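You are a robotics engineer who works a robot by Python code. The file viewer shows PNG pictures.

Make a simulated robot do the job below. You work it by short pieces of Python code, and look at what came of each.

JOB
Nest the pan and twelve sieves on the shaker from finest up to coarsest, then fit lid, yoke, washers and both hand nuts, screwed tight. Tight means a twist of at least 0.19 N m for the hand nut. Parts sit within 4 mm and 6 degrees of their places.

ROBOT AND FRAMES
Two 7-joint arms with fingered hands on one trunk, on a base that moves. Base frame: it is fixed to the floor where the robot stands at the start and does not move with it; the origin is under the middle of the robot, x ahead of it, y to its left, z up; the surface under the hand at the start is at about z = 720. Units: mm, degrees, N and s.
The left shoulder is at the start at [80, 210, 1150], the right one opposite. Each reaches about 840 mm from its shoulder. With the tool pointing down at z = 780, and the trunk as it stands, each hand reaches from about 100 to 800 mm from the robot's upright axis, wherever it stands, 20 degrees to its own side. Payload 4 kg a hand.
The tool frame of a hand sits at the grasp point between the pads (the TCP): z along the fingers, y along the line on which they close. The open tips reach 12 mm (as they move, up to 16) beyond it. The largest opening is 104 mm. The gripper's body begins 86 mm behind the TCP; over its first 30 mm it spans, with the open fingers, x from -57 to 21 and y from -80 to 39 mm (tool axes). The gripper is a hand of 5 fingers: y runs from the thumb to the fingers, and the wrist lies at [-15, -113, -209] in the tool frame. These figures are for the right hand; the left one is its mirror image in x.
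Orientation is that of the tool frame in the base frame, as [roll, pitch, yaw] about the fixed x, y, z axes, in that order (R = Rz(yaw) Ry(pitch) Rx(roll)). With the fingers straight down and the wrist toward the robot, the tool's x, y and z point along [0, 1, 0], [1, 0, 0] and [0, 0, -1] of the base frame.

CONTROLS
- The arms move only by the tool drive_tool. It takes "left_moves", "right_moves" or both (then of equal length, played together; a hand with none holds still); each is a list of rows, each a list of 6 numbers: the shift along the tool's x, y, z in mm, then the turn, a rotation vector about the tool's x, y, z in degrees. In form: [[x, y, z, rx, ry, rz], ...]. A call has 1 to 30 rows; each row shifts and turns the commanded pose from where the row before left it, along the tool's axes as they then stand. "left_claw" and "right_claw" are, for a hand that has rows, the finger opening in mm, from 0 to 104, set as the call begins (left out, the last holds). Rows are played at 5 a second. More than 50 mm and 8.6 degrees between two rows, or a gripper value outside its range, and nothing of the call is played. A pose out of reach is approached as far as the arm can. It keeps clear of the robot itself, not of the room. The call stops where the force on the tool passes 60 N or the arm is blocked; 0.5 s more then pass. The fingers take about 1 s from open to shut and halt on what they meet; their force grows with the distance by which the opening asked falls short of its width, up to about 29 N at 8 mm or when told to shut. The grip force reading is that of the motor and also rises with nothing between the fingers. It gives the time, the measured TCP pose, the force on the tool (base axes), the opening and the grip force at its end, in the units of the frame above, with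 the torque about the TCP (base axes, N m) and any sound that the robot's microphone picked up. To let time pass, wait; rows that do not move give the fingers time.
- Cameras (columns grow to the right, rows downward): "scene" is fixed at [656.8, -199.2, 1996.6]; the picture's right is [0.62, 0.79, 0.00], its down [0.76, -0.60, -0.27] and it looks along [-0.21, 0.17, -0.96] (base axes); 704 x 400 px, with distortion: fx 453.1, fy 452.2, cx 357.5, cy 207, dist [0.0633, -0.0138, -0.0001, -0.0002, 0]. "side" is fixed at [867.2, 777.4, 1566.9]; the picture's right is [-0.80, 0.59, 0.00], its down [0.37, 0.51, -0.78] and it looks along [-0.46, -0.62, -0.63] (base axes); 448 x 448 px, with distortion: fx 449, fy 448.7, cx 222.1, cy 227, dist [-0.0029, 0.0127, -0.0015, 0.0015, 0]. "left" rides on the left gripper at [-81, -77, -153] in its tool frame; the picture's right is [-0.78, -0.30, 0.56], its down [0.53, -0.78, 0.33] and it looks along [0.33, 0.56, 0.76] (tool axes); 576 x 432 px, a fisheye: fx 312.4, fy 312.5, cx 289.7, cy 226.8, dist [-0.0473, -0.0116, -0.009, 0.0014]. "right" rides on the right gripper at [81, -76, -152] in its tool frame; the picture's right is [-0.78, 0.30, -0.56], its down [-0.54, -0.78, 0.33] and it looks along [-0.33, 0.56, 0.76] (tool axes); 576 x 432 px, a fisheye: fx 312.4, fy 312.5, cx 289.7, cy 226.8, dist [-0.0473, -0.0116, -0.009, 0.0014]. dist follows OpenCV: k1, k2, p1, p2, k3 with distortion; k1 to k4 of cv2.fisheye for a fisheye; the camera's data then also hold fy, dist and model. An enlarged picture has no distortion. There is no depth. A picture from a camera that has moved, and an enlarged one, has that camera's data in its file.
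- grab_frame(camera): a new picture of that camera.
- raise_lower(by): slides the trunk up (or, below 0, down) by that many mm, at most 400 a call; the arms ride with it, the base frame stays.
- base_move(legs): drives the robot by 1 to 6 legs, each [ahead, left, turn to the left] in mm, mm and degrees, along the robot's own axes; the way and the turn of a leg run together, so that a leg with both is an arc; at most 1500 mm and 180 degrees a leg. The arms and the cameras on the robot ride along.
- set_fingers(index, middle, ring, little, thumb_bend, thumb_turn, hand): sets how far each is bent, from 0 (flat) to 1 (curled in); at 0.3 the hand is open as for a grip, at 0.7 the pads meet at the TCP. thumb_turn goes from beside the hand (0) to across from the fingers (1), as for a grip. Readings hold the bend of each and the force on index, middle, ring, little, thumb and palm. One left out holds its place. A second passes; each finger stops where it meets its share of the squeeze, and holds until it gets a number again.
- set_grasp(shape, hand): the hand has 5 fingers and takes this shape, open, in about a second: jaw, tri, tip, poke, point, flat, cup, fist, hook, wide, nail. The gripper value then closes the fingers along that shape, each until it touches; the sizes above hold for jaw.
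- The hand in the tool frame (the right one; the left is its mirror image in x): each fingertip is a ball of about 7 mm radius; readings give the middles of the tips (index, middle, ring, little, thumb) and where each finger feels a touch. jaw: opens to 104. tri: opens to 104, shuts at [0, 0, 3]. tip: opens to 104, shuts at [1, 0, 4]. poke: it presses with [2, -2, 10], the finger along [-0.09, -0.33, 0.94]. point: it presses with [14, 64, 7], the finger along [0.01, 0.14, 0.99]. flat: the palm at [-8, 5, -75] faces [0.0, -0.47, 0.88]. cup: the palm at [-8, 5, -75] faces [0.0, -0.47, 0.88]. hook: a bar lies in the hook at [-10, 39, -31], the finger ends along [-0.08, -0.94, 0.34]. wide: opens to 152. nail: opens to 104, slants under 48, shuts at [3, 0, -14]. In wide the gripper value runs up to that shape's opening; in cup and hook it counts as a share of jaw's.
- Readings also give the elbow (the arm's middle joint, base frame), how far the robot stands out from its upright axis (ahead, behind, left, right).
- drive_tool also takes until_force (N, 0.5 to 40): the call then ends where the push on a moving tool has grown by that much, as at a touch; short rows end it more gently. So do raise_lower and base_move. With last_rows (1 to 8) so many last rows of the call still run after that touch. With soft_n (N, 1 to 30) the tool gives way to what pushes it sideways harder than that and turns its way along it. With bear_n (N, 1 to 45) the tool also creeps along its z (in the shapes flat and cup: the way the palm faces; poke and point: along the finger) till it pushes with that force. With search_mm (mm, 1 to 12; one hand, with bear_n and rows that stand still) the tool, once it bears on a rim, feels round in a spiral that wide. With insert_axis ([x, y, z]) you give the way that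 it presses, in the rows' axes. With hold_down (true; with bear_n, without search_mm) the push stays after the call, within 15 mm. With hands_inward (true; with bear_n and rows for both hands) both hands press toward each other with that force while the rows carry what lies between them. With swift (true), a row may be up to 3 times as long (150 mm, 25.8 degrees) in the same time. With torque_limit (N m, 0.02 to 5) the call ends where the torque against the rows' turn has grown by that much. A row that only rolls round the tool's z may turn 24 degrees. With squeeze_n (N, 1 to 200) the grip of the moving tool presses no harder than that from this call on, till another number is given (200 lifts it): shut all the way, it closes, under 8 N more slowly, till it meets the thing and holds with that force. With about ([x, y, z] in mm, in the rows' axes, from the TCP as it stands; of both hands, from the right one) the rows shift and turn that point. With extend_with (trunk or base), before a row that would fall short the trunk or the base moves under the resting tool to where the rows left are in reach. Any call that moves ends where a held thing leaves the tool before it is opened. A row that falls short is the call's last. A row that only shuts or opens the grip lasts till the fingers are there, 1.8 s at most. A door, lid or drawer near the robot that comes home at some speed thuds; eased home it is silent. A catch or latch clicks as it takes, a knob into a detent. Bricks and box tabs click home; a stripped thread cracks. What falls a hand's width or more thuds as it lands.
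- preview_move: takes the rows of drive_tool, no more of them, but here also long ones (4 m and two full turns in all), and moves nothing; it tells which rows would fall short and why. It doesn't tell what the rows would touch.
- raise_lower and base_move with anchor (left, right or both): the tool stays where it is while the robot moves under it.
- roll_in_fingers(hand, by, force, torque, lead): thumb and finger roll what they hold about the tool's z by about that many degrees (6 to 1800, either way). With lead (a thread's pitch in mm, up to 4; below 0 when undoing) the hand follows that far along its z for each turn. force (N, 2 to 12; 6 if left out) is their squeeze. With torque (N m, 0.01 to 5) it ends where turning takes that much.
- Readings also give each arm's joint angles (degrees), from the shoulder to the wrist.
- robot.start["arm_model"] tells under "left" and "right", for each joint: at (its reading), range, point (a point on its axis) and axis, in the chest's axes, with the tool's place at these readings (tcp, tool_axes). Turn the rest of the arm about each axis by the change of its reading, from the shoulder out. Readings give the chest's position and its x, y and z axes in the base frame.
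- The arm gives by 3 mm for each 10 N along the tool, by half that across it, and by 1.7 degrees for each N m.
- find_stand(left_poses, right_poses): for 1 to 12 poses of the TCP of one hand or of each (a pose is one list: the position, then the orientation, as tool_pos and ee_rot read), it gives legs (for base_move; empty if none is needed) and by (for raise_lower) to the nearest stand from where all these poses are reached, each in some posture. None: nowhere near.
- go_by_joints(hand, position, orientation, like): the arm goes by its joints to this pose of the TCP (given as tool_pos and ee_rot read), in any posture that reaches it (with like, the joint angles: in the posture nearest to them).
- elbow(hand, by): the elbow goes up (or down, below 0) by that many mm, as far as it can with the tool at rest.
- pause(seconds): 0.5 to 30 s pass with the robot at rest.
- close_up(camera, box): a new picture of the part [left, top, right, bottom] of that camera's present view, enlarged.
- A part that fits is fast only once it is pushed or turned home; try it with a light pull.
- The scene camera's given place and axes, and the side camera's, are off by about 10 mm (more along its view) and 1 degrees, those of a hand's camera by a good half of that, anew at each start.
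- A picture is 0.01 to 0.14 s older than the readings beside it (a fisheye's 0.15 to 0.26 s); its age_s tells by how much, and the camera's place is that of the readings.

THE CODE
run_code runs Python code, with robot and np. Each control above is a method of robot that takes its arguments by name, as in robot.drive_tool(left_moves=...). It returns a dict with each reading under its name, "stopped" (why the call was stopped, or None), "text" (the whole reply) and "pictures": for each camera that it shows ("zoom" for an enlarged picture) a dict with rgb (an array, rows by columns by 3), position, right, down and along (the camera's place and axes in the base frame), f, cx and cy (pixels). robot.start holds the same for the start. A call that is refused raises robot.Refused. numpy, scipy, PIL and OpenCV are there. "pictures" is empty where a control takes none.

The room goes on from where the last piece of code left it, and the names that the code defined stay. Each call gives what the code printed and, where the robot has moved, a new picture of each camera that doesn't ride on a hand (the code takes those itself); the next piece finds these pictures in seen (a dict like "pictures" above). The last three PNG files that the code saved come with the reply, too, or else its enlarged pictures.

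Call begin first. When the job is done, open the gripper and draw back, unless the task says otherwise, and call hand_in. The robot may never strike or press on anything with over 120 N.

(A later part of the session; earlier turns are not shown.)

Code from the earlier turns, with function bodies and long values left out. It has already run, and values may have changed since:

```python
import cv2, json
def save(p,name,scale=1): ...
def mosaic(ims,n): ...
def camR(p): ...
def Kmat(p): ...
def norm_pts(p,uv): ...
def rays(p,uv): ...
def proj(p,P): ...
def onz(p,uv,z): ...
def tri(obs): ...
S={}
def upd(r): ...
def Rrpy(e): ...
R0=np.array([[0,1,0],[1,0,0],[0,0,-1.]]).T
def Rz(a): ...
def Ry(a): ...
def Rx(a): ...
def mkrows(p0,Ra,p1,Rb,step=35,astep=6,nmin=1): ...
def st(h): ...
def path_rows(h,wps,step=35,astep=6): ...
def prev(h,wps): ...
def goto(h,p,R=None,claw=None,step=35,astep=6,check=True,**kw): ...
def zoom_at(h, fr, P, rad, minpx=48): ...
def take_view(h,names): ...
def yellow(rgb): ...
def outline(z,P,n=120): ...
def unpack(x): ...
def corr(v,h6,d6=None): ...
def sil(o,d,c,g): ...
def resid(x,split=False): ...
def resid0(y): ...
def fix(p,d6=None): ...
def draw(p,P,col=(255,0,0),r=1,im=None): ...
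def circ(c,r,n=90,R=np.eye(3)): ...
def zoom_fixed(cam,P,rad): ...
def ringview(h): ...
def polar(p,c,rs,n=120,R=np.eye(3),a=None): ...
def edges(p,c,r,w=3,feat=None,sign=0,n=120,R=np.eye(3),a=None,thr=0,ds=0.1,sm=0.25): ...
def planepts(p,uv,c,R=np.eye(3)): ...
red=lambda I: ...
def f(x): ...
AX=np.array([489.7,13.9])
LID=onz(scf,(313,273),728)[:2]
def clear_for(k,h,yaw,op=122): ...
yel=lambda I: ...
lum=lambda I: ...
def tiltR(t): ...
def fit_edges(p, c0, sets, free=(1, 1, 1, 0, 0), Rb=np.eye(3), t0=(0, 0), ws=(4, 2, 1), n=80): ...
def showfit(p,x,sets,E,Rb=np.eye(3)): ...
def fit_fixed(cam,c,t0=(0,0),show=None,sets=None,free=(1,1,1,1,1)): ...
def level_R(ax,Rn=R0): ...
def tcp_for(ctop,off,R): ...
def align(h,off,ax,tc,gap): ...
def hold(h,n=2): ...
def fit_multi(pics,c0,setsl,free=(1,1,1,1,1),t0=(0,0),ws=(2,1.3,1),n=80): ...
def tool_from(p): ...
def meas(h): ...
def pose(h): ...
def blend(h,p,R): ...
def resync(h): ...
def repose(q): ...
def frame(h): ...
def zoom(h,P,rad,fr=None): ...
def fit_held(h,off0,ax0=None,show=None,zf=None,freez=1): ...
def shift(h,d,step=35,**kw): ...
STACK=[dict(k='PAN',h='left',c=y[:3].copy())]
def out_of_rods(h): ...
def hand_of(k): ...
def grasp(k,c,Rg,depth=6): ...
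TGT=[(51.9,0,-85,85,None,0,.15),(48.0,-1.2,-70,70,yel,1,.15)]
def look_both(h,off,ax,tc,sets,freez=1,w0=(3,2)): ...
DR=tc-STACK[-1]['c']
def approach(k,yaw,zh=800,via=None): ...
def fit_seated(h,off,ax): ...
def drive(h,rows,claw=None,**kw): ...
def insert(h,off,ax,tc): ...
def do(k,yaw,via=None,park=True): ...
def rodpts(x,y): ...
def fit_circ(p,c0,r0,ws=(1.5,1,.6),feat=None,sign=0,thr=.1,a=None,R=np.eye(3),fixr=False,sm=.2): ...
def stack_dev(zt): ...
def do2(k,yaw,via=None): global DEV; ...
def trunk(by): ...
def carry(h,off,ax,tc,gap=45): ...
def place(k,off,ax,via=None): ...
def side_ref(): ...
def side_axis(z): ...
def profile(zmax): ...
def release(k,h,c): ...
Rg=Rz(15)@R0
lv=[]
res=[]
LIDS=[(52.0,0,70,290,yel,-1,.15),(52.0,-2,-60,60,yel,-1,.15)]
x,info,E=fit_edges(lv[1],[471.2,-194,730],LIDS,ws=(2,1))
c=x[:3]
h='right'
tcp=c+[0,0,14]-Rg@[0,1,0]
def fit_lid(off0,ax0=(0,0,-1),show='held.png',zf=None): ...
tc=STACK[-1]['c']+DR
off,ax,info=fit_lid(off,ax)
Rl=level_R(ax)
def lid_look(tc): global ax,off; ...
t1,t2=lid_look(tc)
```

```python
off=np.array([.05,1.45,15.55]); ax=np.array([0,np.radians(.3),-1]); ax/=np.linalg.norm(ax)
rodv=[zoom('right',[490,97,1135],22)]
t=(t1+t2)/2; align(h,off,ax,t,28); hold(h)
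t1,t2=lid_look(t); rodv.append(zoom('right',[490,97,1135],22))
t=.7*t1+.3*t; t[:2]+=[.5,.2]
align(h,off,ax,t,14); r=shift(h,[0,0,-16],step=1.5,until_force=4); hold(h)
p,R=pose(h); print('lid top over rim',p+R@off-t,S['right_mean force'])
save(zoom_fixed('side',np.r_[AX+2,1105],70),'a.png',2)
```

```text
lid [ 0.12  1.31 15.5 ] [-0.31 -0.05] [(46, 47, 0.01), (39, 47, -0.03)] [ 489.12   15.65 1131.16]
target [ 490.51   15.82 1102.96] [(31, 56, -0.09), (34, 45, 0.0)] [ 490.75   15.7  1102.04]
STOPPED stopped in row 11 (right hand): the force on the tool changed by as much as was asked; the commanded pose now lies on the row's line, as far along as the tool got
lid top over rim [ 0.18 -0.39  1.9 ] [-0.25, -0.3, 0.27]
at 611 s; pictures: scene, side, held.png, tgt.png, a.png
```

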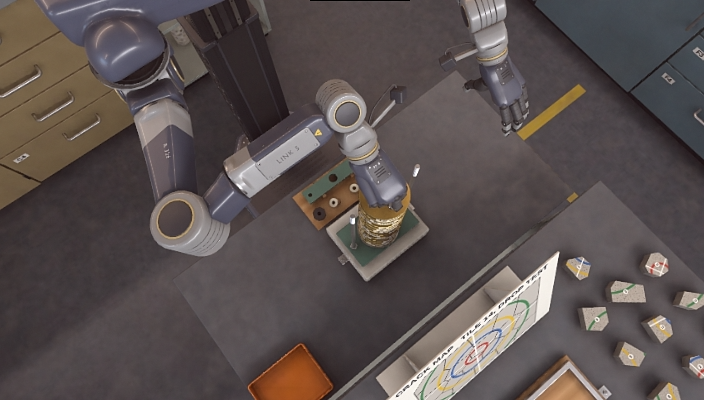

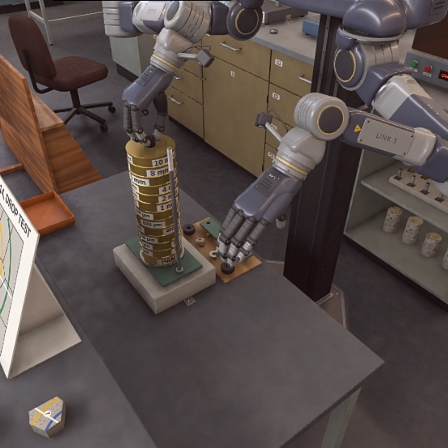

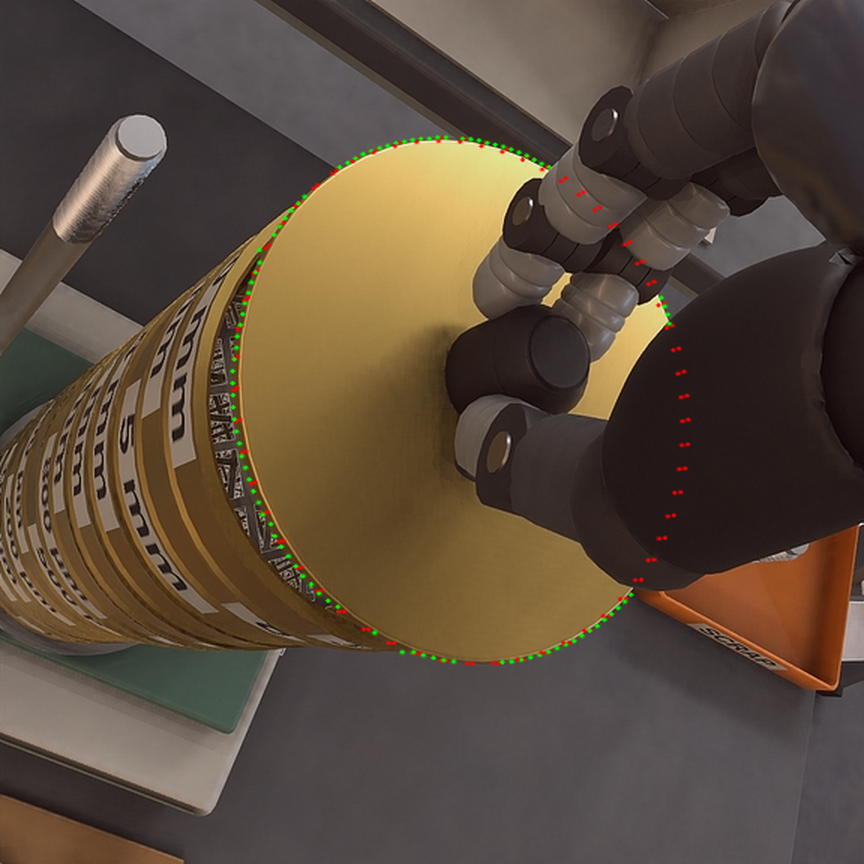

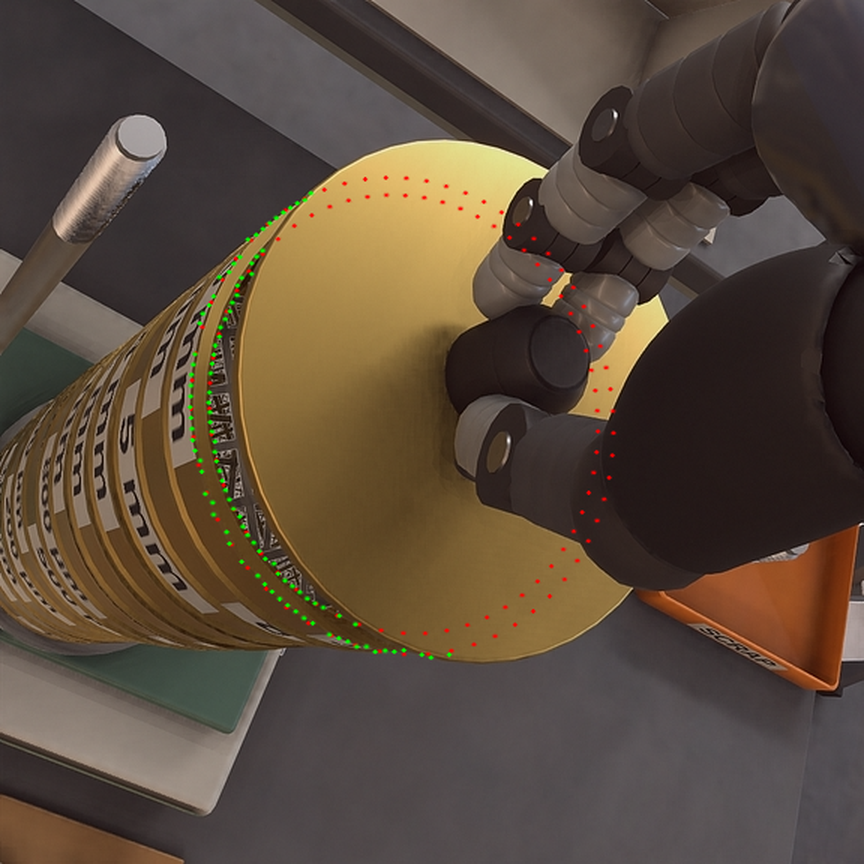

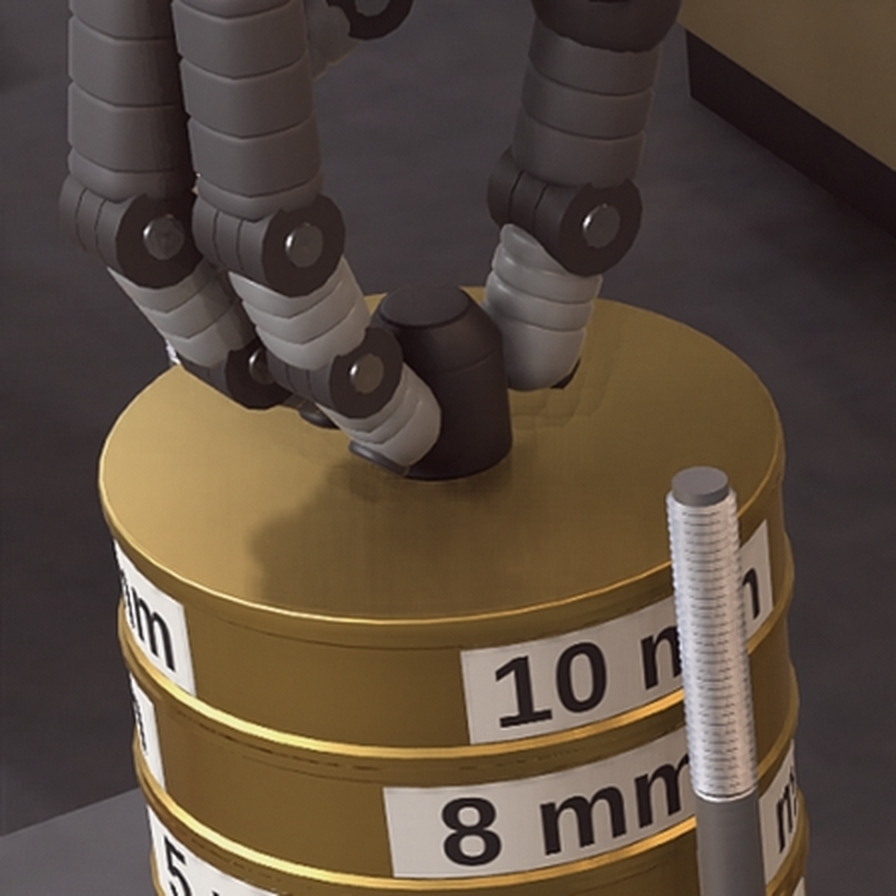

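```python
drive(h,[[0]*6]*3,0,squeeze_n=3); drive(h,[[0]*6]*4,45)
p,R=pose(h); goto(h,p+[0,0,30],R,check=False,step=15)
rodw={'L':[],'R':[]}; lidv=[]
for p,R in(([490,15,1190],R0),([490,-70,1190],R0),([490,-150,1190],R0),([440,-110,1180],R0)):
    goto(h,p,R); hold(h); fr=frame(h)
    for k,y_ in(('L',97),('R',-66)):
        uv=proj(fr,[490,y_,1135])[0]
        if 30<uv[0]<400 and 30<uv[1]<400: rodw[k].append(zoom(h,[490,y_,1135],22,fr))
    lidv.append(zoom(h,[490,15,1106],62,fr))
print([len(v) for v in rodw.values()])
save(mosaic([cv2.resize(draw(z,circ([490,97 if k=='L' else -66,1135],4.3,24),r=1),(384,384)) for k in rodw for z in rodw[k]],4),'a.png')
save(np.hstack([cv2.resize(z['rgb'],(400,400)) for z in lidv]),'b.png')
```

```text
[3, 4]
at 622 s; pictures: scene, side, a.png, b.png
```

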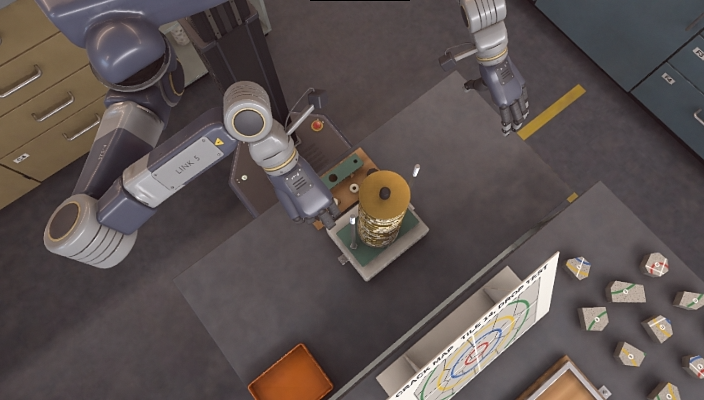

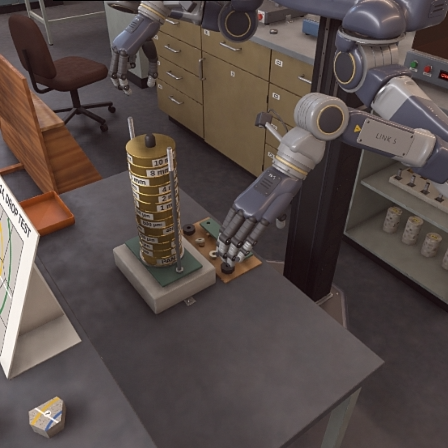

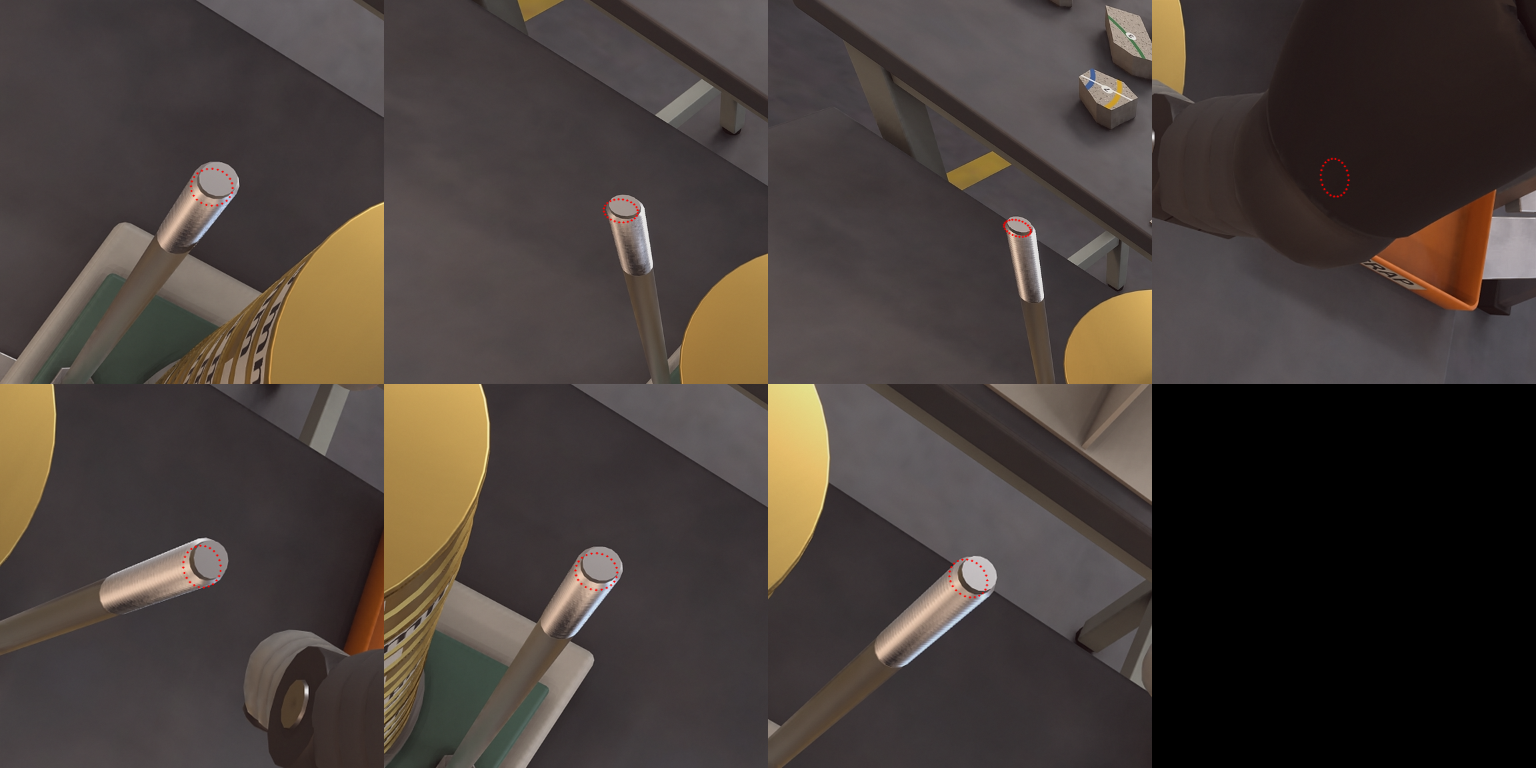

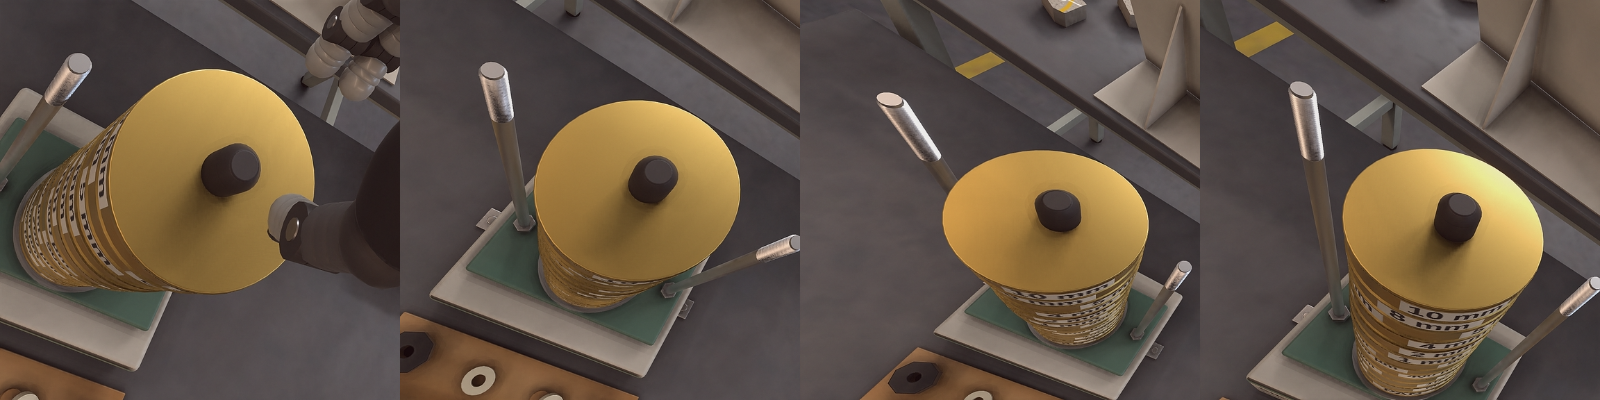

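```python
def rodtop(z,c0,r=3.8):
    best=None
    for dx in(-1.5,0,1.5):
        for dy in(-1.5,0,1.5):
            try: q=fit_circ(z,np.array(c0)+[dx,dy,0],r,ws=(1,.7,.5),feat=lum,sign=-1,thr=.15,fixr=True,sm=.12)
            except Exception: continue
            if best is None or q[2][0]>best[2][0]: best=q
    q=fit_circ(z,best[0],r,ws=(.5,.4),feat=lum,sign=-1,thr=.15,sm=.12)
    return q
RODR={}; ims=[]
for k,zsl in(('L',rodw['L']+rodv),('R',rodw['R'][1:])):
    ob=[]
    for z in zsl:
        q=rodtop(z,[491,97.5 if k=='L' else -66,1135.5]); print(k,q); ob.append((z,proj(z,q[0])[0])); ims.append(cv2.resize(draw(z,circ(q[0],q[1],24),r=1),(384,384)))
    RODR[k],e=tri(ob); print(k,RODR[k],e)
print(np.linalg.norm(RODR['L']-RODR['R']),(RODR['L']+RODR['R'])/2)
for z in lidv:
    x,info,E=fit_edges(z,[491,15.5,1105.5],[(52.0,0,70,290,yel,-1,.15)],ws=(3,2,1)); print('lid',x[:3],info)
save(mosaic(ims,4),'a.png')
```

```text
L (array([ 492.2 ,   96.86, 1135.5 ]), np.float64(3.9979811559357543), (59, 65))
L (array([ 492.1 ,   97.32, 1135.5 ]), np.float64(3.9989148201199605), (65, 68))
L (array([ 491.95,   97.53, 1135.5 ]), np.float64(4.028457971066413), (68, 71))
L (array([ 491.44,   97.13, 1135.5 ]), np.float64(3.996066577334856), (63, 68))
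L (array([ 492.59,   96.93, 1135.5 ]), np.float64(3.9904744436681345), (66, 68))
L [ 491.65   97.   1136.37] [0.24 0.11 0.23 0.56 0.46]
R (array([ 492.14,  -67.08, 1135.5 ]), np.float64(3.989994050973618), (61, 65))
R (array([ 492.04,  -65.98, 1135.5 ]), np.float64(3.9910491031089377), (59, 65))
R (array([ 492.22,  -67.48, 1135.5 ]), np.float64(4.00596358592551), (71, 72))
R [ 491.14  -66.44 1137.62] [0.24 0.47 0.67]
163.44795218326777 [ 491.39   15.28 1137.  ]
lid [ 490.96   15.91 1106.1 ] [(81, 82, -0.0)]
lid [ 491.17   15.95 1105.43] [(97, 97, 0.0)]
lid [ 490.97   16.7  1105.88] [(97, 97, -0.0)]
lid [ 490.31   15.46 1106.39] [(80, 88, 0.01)]
at 622 s; pictures: a.png
```

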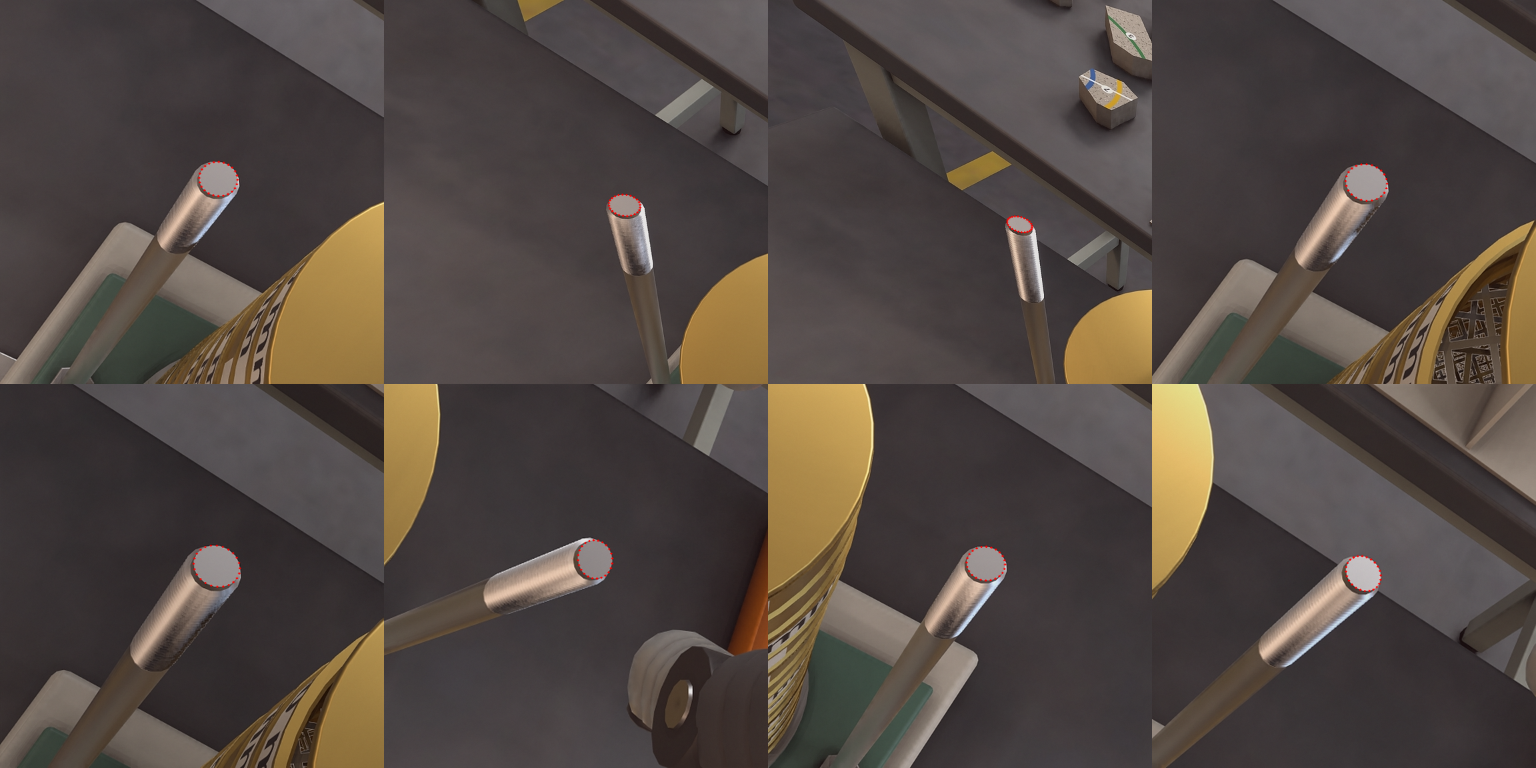

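```python
goto(h,[470,-300,1190],R0); goto(h,[470,-330,1050],R0)
a=fix(zoom_fixed('scene',[325,15,740],85)); b=fix(zoom_fixed('side',[325,15,740],115))
save(a,'a.png',2); save(b,'b.png',2)
for P in([285,15,745],[355,-70,750],[355,-20,745]):
    for yaw in(0,20): print(P,yaw,prev('right',[([400,-250,900],Rz(yaw)@R0),([P[0],P[1],850],Rz(yaw)@R0),(P,Rz(yaw)@R0)]).split('\n')[0])
print(S['chest position'],S['stands out'])
```

```text
[285, 15, 745] 0 every row is in reach
[285, 15, 745] 20 every row is in reach
[355, -70, 750] 0 every row is in reach
[355, -70, 750] 20 every row is in reach
[355, -20, 745] 0 every row is in reach
[355, -20, 745] 20 every row is in reach
[2.6, -0.4, 1247.7] [551.0, 270.0, 563.0, 563.0]
at 626 s; pictures: scene, side, a.png, b.png
```

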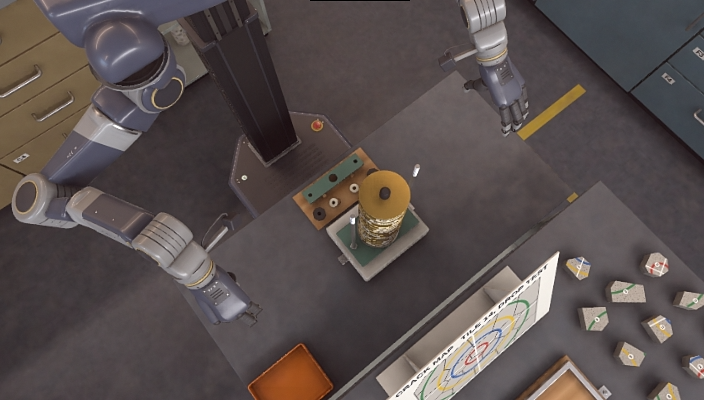

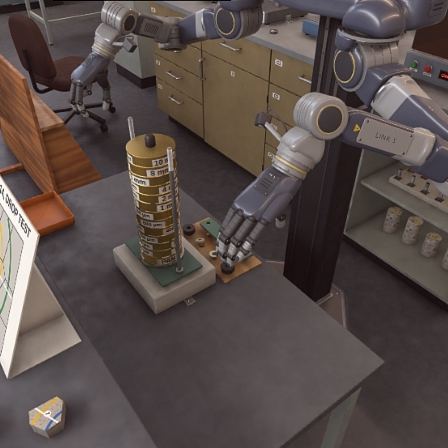

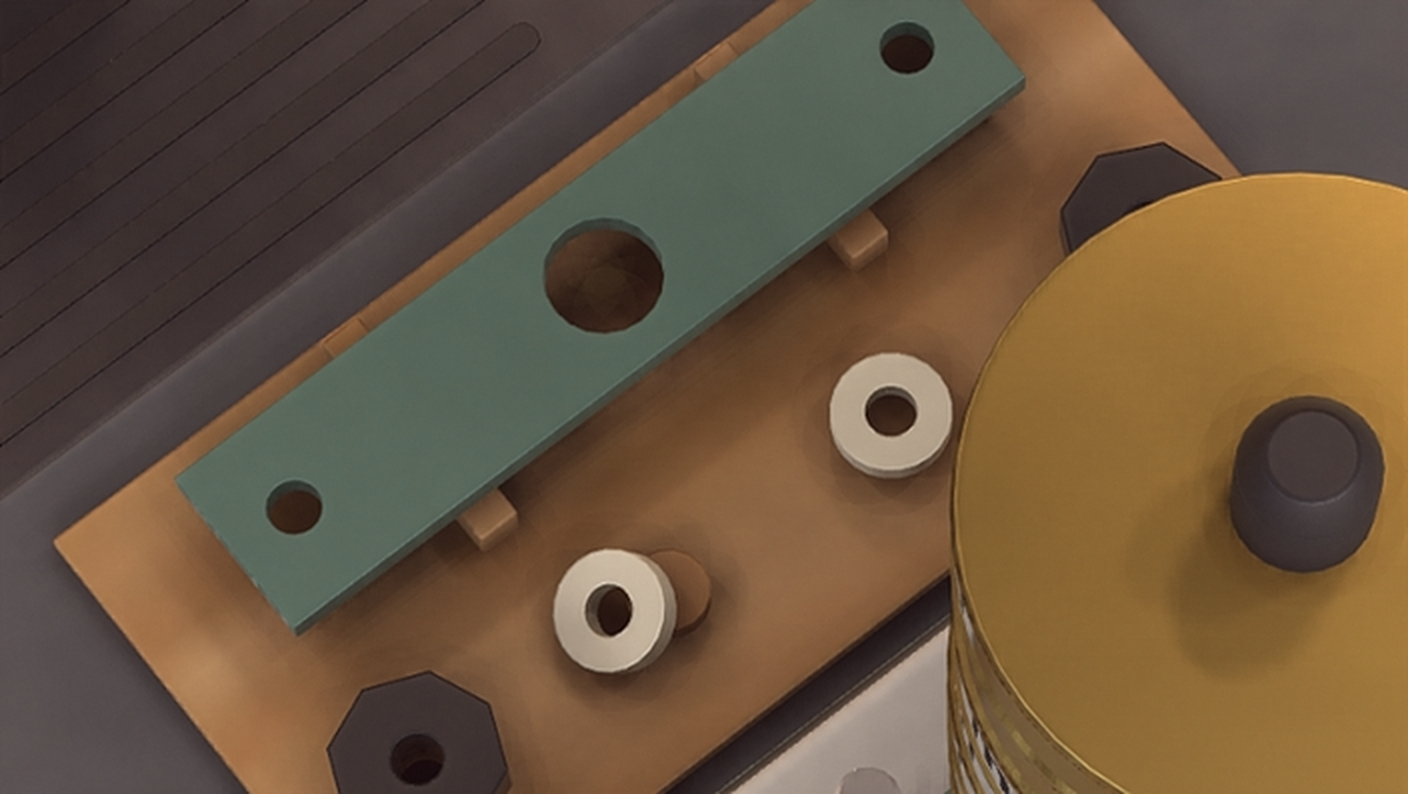

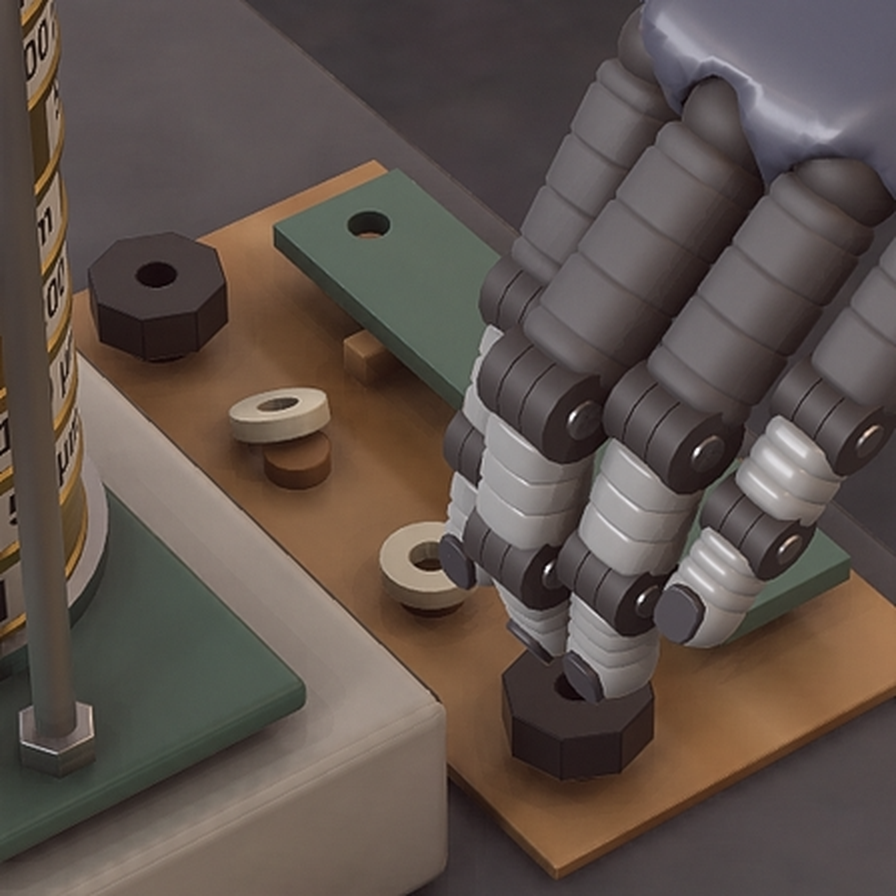

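```python
sp={'hR':(294,506),'hC':(603,275),'hL':(907,47),'wL':(891,412),'wR':(609,610),'nR':(417,758)}
sdp={'hR':(369,224),'wR':(278,404),'nR':(156,274)}
for k,v in sp.items(): print(k,onz(a,np.array(v)/2,741), tri([(a,np.array(v)/2),(b,np.array(sdp[k])/2)]) if k in sdp else '')
upd(robot.set_grasp(shape='jaw',hand='right')); resync('right')
goto(h,[380,-250,900],R0,claw=62)
bv=[]
for p in([320,-130,830],[320,-40,830],[295,15,800]):
    goto(h,p,R0); hold(h); fr=frame(h)
    bv.append(dict(fr=fr,y=zoom(h,[298,15,741],110,fr),wR=zoom(h,[352,-25,738],30,fr),wL=zoom(h,[352,48,738],30,fr),nR=zoom(h,[352,-68,744],32,fr),
       nL=zoom(h,[352,98,744],32,fr),hR=zoom(h,[298,-67,741],25,fr),hC=zoom(h,[298,15,741],30,fr),hL=zoom(h,[298,97,741],25,fr)))
print(st(h),S['right_elbow'])
save(np.hstack([v['fr']['rgb'] for v in bv]),'a.png')
save(mosaic([cv2.resize(v[k]['rgb'],(256,256)) for v in bv for k in('hR','hC','hL','nR','wR','wL','nL')],7),'b.png')
```

```text
hR [290.75 -67.26 741.  ] (array([291.71, -67.54, 744.25]), array([0.06, 0.06]))
hC [290.53  14.79 741.  ] 
hL [290.17  97.23 741.  ] 
wL [352.58  43.77 741.  ] 
wR [350.02 -29.24 741.  ] (array([348.58, -28.57, 736.12]), array([0.14, 0.14]))
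nR [350.56 -79.95 741.  ] (array([352.18, -80.46, 747.5 ]), array([0.11, 0.11]))
right t=633.7 pos=[294.9, 12.8, 801.3] rot=[-179.9, -0.2, 89.8] F=[0.0, -0.1, 0.0] T=[0.02, 0.0, -0.01] w=62.0 gf=0.1 ff=[0.0, 0.0, 0.1, 0.0, 0.0, 0.2] stop=None [122.1, -293.5, 962.8]
at 634 s; pictures: scene, side, a.png, b.png
```

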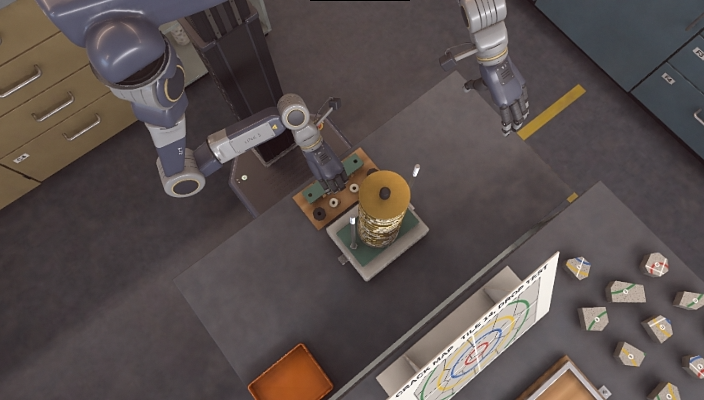

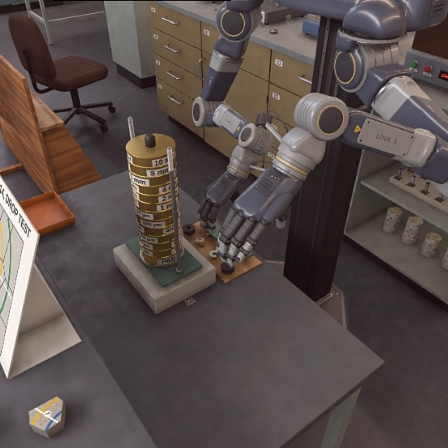

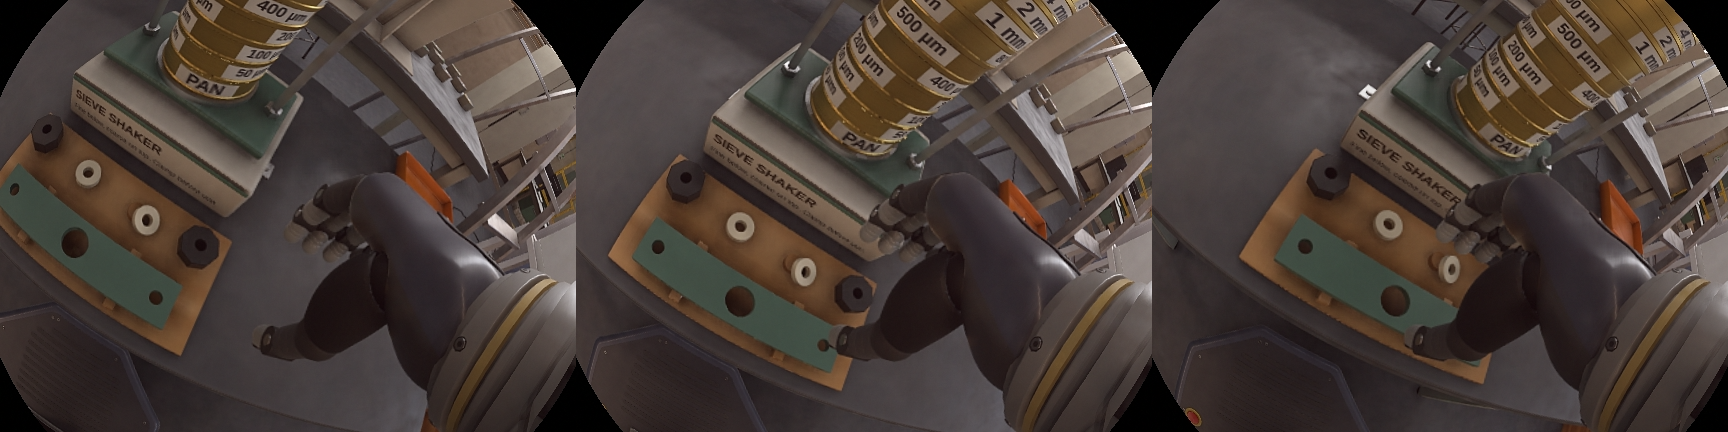

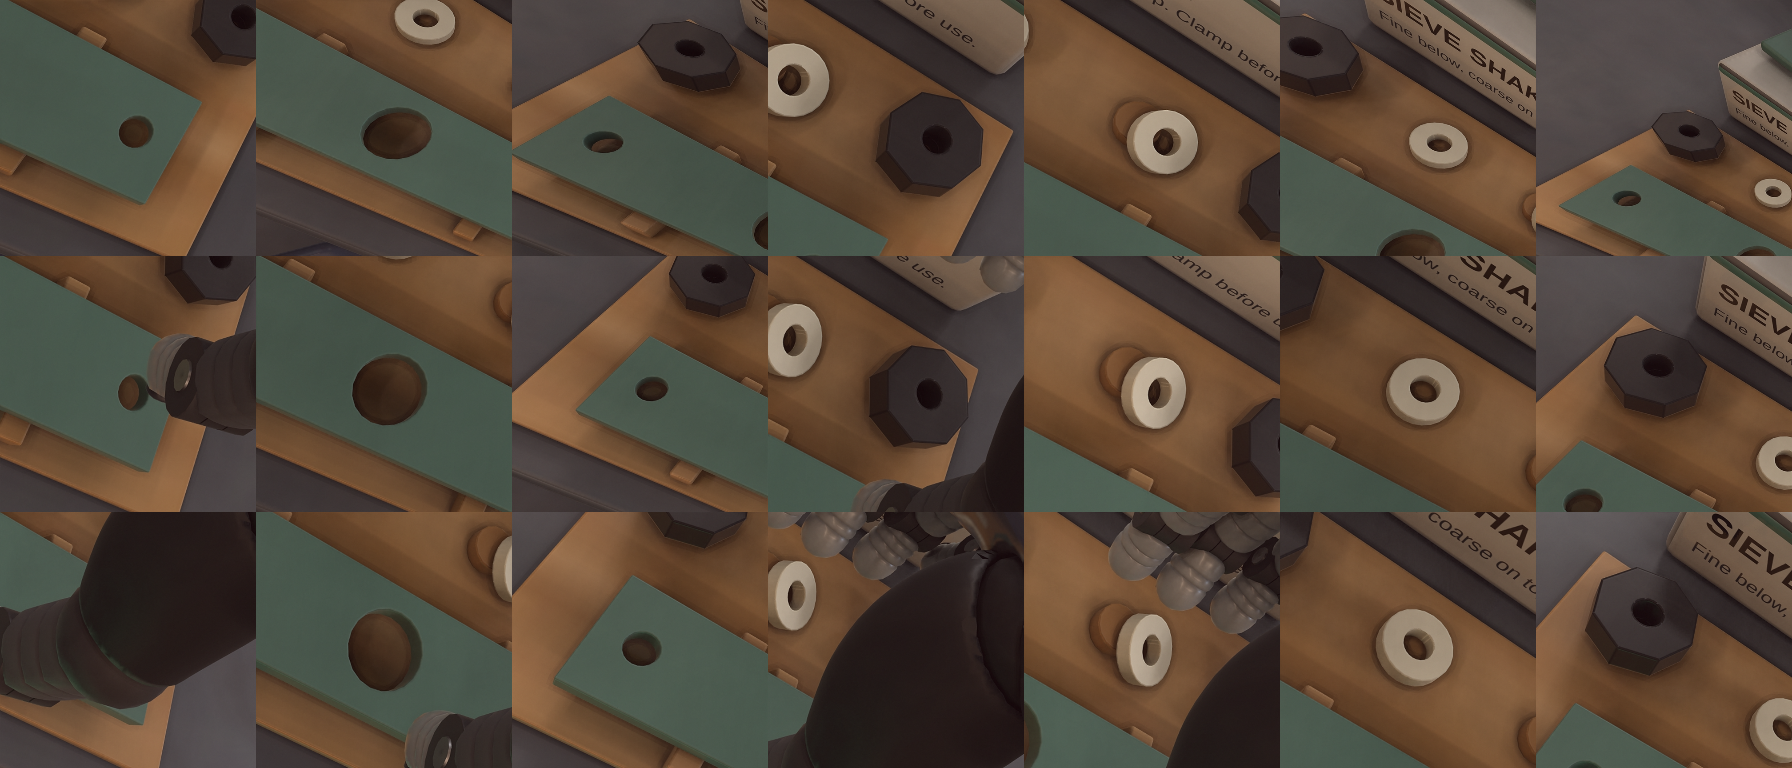

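```python
grn=lambda I:np.log(I[...,1]+15); blu=lambda I:np.log(I[...,2]+15)
def robust_circ(z,c0,r,feat,sign,thr=.1,span=3,R=np.eye(3),fixr=False):
    best=None
    for dx in(-span,0,span):
        for dy in(-span,0,span):
            try: q=fit_circ(z,np.array(c0)+R@[dx,dy,0],r,ws=(2,1.2,.6),feat=feat,sign=sign,thr=thr,fixr=True,sm=.15,R=R)
            except Exception: continue
            if best is None or q[2][0]>best[2][0]: best=q
    return fit_circ(z,best[0],r,ws=(.8,.5,.4),feat=feat,sign=sign,thr=thr,sm=.15,R=R,fixr=fixr)
def multi_circ(zs,c0,r,feat,sign,name='',**kw):
    ob=[];rs=[]
    for z in zs:
        q=robust_circ(z,c0,r,feat,sign,**kw); ob.append((z,proj(z,q[0])[0])); rs.append(q)
    X,e=tri(ob); print(name,X,e,[(round(float(q[1]*np.linalg.norm(X-z['position'])/np.linalg.norm(q[0]-z['position'])),2),q[2]) for q,z in zip(rs,zs)])
    return X
OBJ={}
OBJ['hR']=multi_circ([v['hR'] for v in bv[:2]],[290,-67,743],6,grn,1,'hR')
OBJ['hC']=multi_circ([v['hC'] for v in bv],[290,15,743],12.5,grn,1,'hC')
OBJ['hL']=multi_circ([v['hL'] for v in bv],[290,97,743],6,grn,1,'hL')
OBJ['wL']=multi_circ([v['wL'] for v in bv],[351,44,739],5.6,blu,1,'wL hole')
OBJ['nR']=multi_circ([v['nR'] for v in bv[:2]],[351,-80,747],5.3,lum,1,'nR')
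OBJ['nL']=multi_circ([v['nL'] for v in bv],[351,110,747],5.3,lum,1,'nL')
WS=[(13,0,80,280,blu,-1,.15),(13,0,-80,80,blu,-1,.05),(5.6,0,-180,180,blu,1,.05)]
y,info,EE=fit_multi([v['wL'] for v in bv],OBJ['wL'],[WS]*3,ws=(1,.8)); print('wL',y,info)
y,info,EE=fit_multi([v['wR'] for v in bv],[348,-28.5,736],[WS]*3,t0=(20,0),ws=(2.5,2,1.5,1,.8)); print('wR',y,info); WR=y
save(np.hstack([showfit(v['wR'],y,WS,E) for v,E in zip(bv,EE)]),'a.png')
```

```text
hR [291.24 -66.81 745.16] [0.23 0.23] [(5.87, (69, 72)), (5.89, (68, 69))]
hC [291.44  14.78 742.27] [0.96 0.28 0.72] [(12.44, (42, 45)), (12.96, (69, 72)), (13.01, (70, 72))]
hL [291.16  97.71 744.88] [0.15 0.28 0.15] [(5.86, (67, 72)), (5.84, (70, 72)), (5.9, (69, 72))]
wL hole [351.37  45.66 739.05] [0.28 0.35 0.14] [(5.52, (69, 72)), (5.51, (72, 72)), (5.52, (69, 72))]
nR [351.26 -79.65 748.56] [0.23 0.23] [(5.35, (70, 72)), (5.34, (70, 72))]
nL [355.21 112.26 748.5 ] [0.2  0.46 0.28] [(5.32, (70, 72)), (5.34, (70, 72)), (5.68, (56, 71))]
wL [351.49  45.7  738.97   0.16   0.1 ] [(76, 88, 0.19), (62, 68, -0.1), (154, 160, -0.09), (45, 88, -0.29), (28, 68, 0.31), (79, 160, -0.01), (88, 88, -0.01), (64, 69, 0.01), (158, 160, 0.0)]
wR [348.4  -27.73 736.66  24.22  -6.37] [(88, 88, 0.0), (68, 70, -0.0), (157, 159, -0.1), (36, 88, 0.1), (40, 71, 0.0), (66, 160, 0.0), (88, 88, -0.0), (61, 71, 0.1), (160, 160, -0.0)]
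at 634 s; pictures: a.png
```

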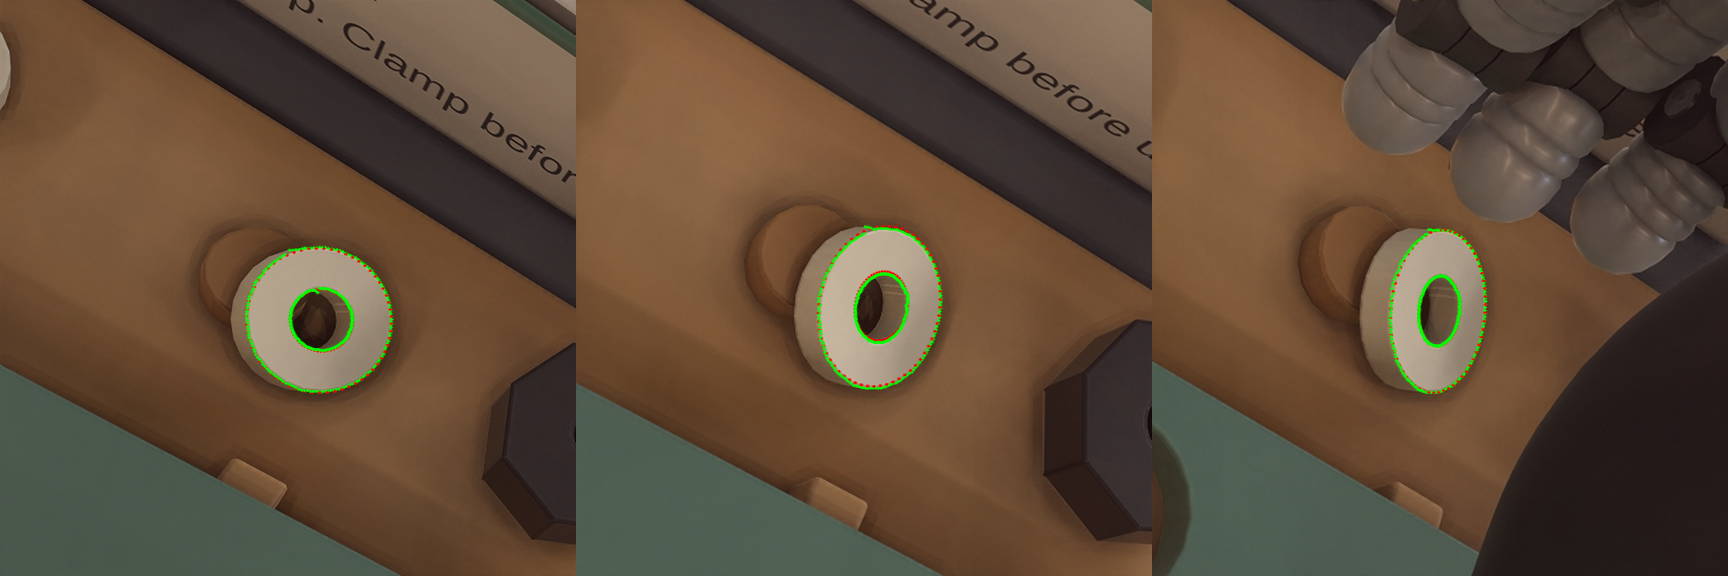

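```python
upd(robot.set_grasp(shape='tri',hand='right')); resync('right')
goto(h,[291.2,15.3,785],R0,claw=56); hold(h); fr=frame(h)
qC=robust_circ(zoom(h,[291,15,745],25,fr),[291.2,15.3,745],12.9,grn,1,span=1.5); qL=robust_circ(zoom(h,[291,97,745],20,fr),[291.2,97.3,745],5.85,grn,1,span=1.5); print(qC,qL)
c=(qC[0]+qL[0]-[0,82,0])/2
r=goto(h,c+[0,0,.3],R0,until_force=4); print(st(h))
drive(h,[[0]*6]*3,0,squeeze_n=20); print(st(h),S.get(h+'_touch'),S['right_fingertips'])
drive(h,[[0,0,-6,0,0,0]]*2+[[0,0,-14,0,0,0]]*2+[[0]*6]*3); print(st(h),S['right_mean force'])
p,R=pose(h); fr=frame(h)
zy=zoom(h,p+[0,40,0],70,fr); save(zy,'a.png',1.5); save(zoom_fixed('scene',p,85),'b.png',1.5); save(zoom_fixed('side',p,115),'c.png',1.5)
```

```text
(array([292.05,  15.38, 745.  ]), np.float64(12.833890398836527), (70, 72)) (array([292.  ,  97.39, 745.  ]), np.float64(5.8750128630977905), (70, 72))
right t=638.4 pos=[292.0, 14.7, 745.8] rot=[-179.9, -0.1, 89.9] F=[-0.6, -0.3, 0.7] T=[-0.01, 0.01, 0.05] w=56.0 gf=0.1 ff=[0.0, 0.0, 0.0, 0.0, 0.0, 0.0] stop=None
right t=640.3 pos=[292.4, 15.4, 744.4] rot=[-179.9, -0.1, 89.9] F=[-1.0, -0.2, -0.6] T=[0.0, 0.03, -0.02] w=33.9 gf=20.4 ff=[9.2, 9.9, 0.0, 0.1, 19.0, 0.1] stop=None [[8.3, 18.6, 4.2], [-7.8, 18.4, 3.3], None, None, [0.0, -23.1, 2.3]] [[8.2, 24.2, 4.4], [-7.8, 23.7, 2.7], [-25.0, -7.0, -62.6], [-36.0, -7.7, -68.1], [0.9, -28.0, 2.7]]
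right t=641.8 pos=[292.8, 16.3, 783.5] rot=[-179.9, -0.1, 89.9] F=[-0.1, 0.1, -1.4] T=[-0.06, -0.02, -0.02] w=33.8 gf=20.6 ff=[9.2, 9.7, 0.1, 0.0, 18.8, 0.0] stop=None [0.13, -0.17, -1.33]
at 642 s; pictures: scene, side, a.png, b.png, c.png
```

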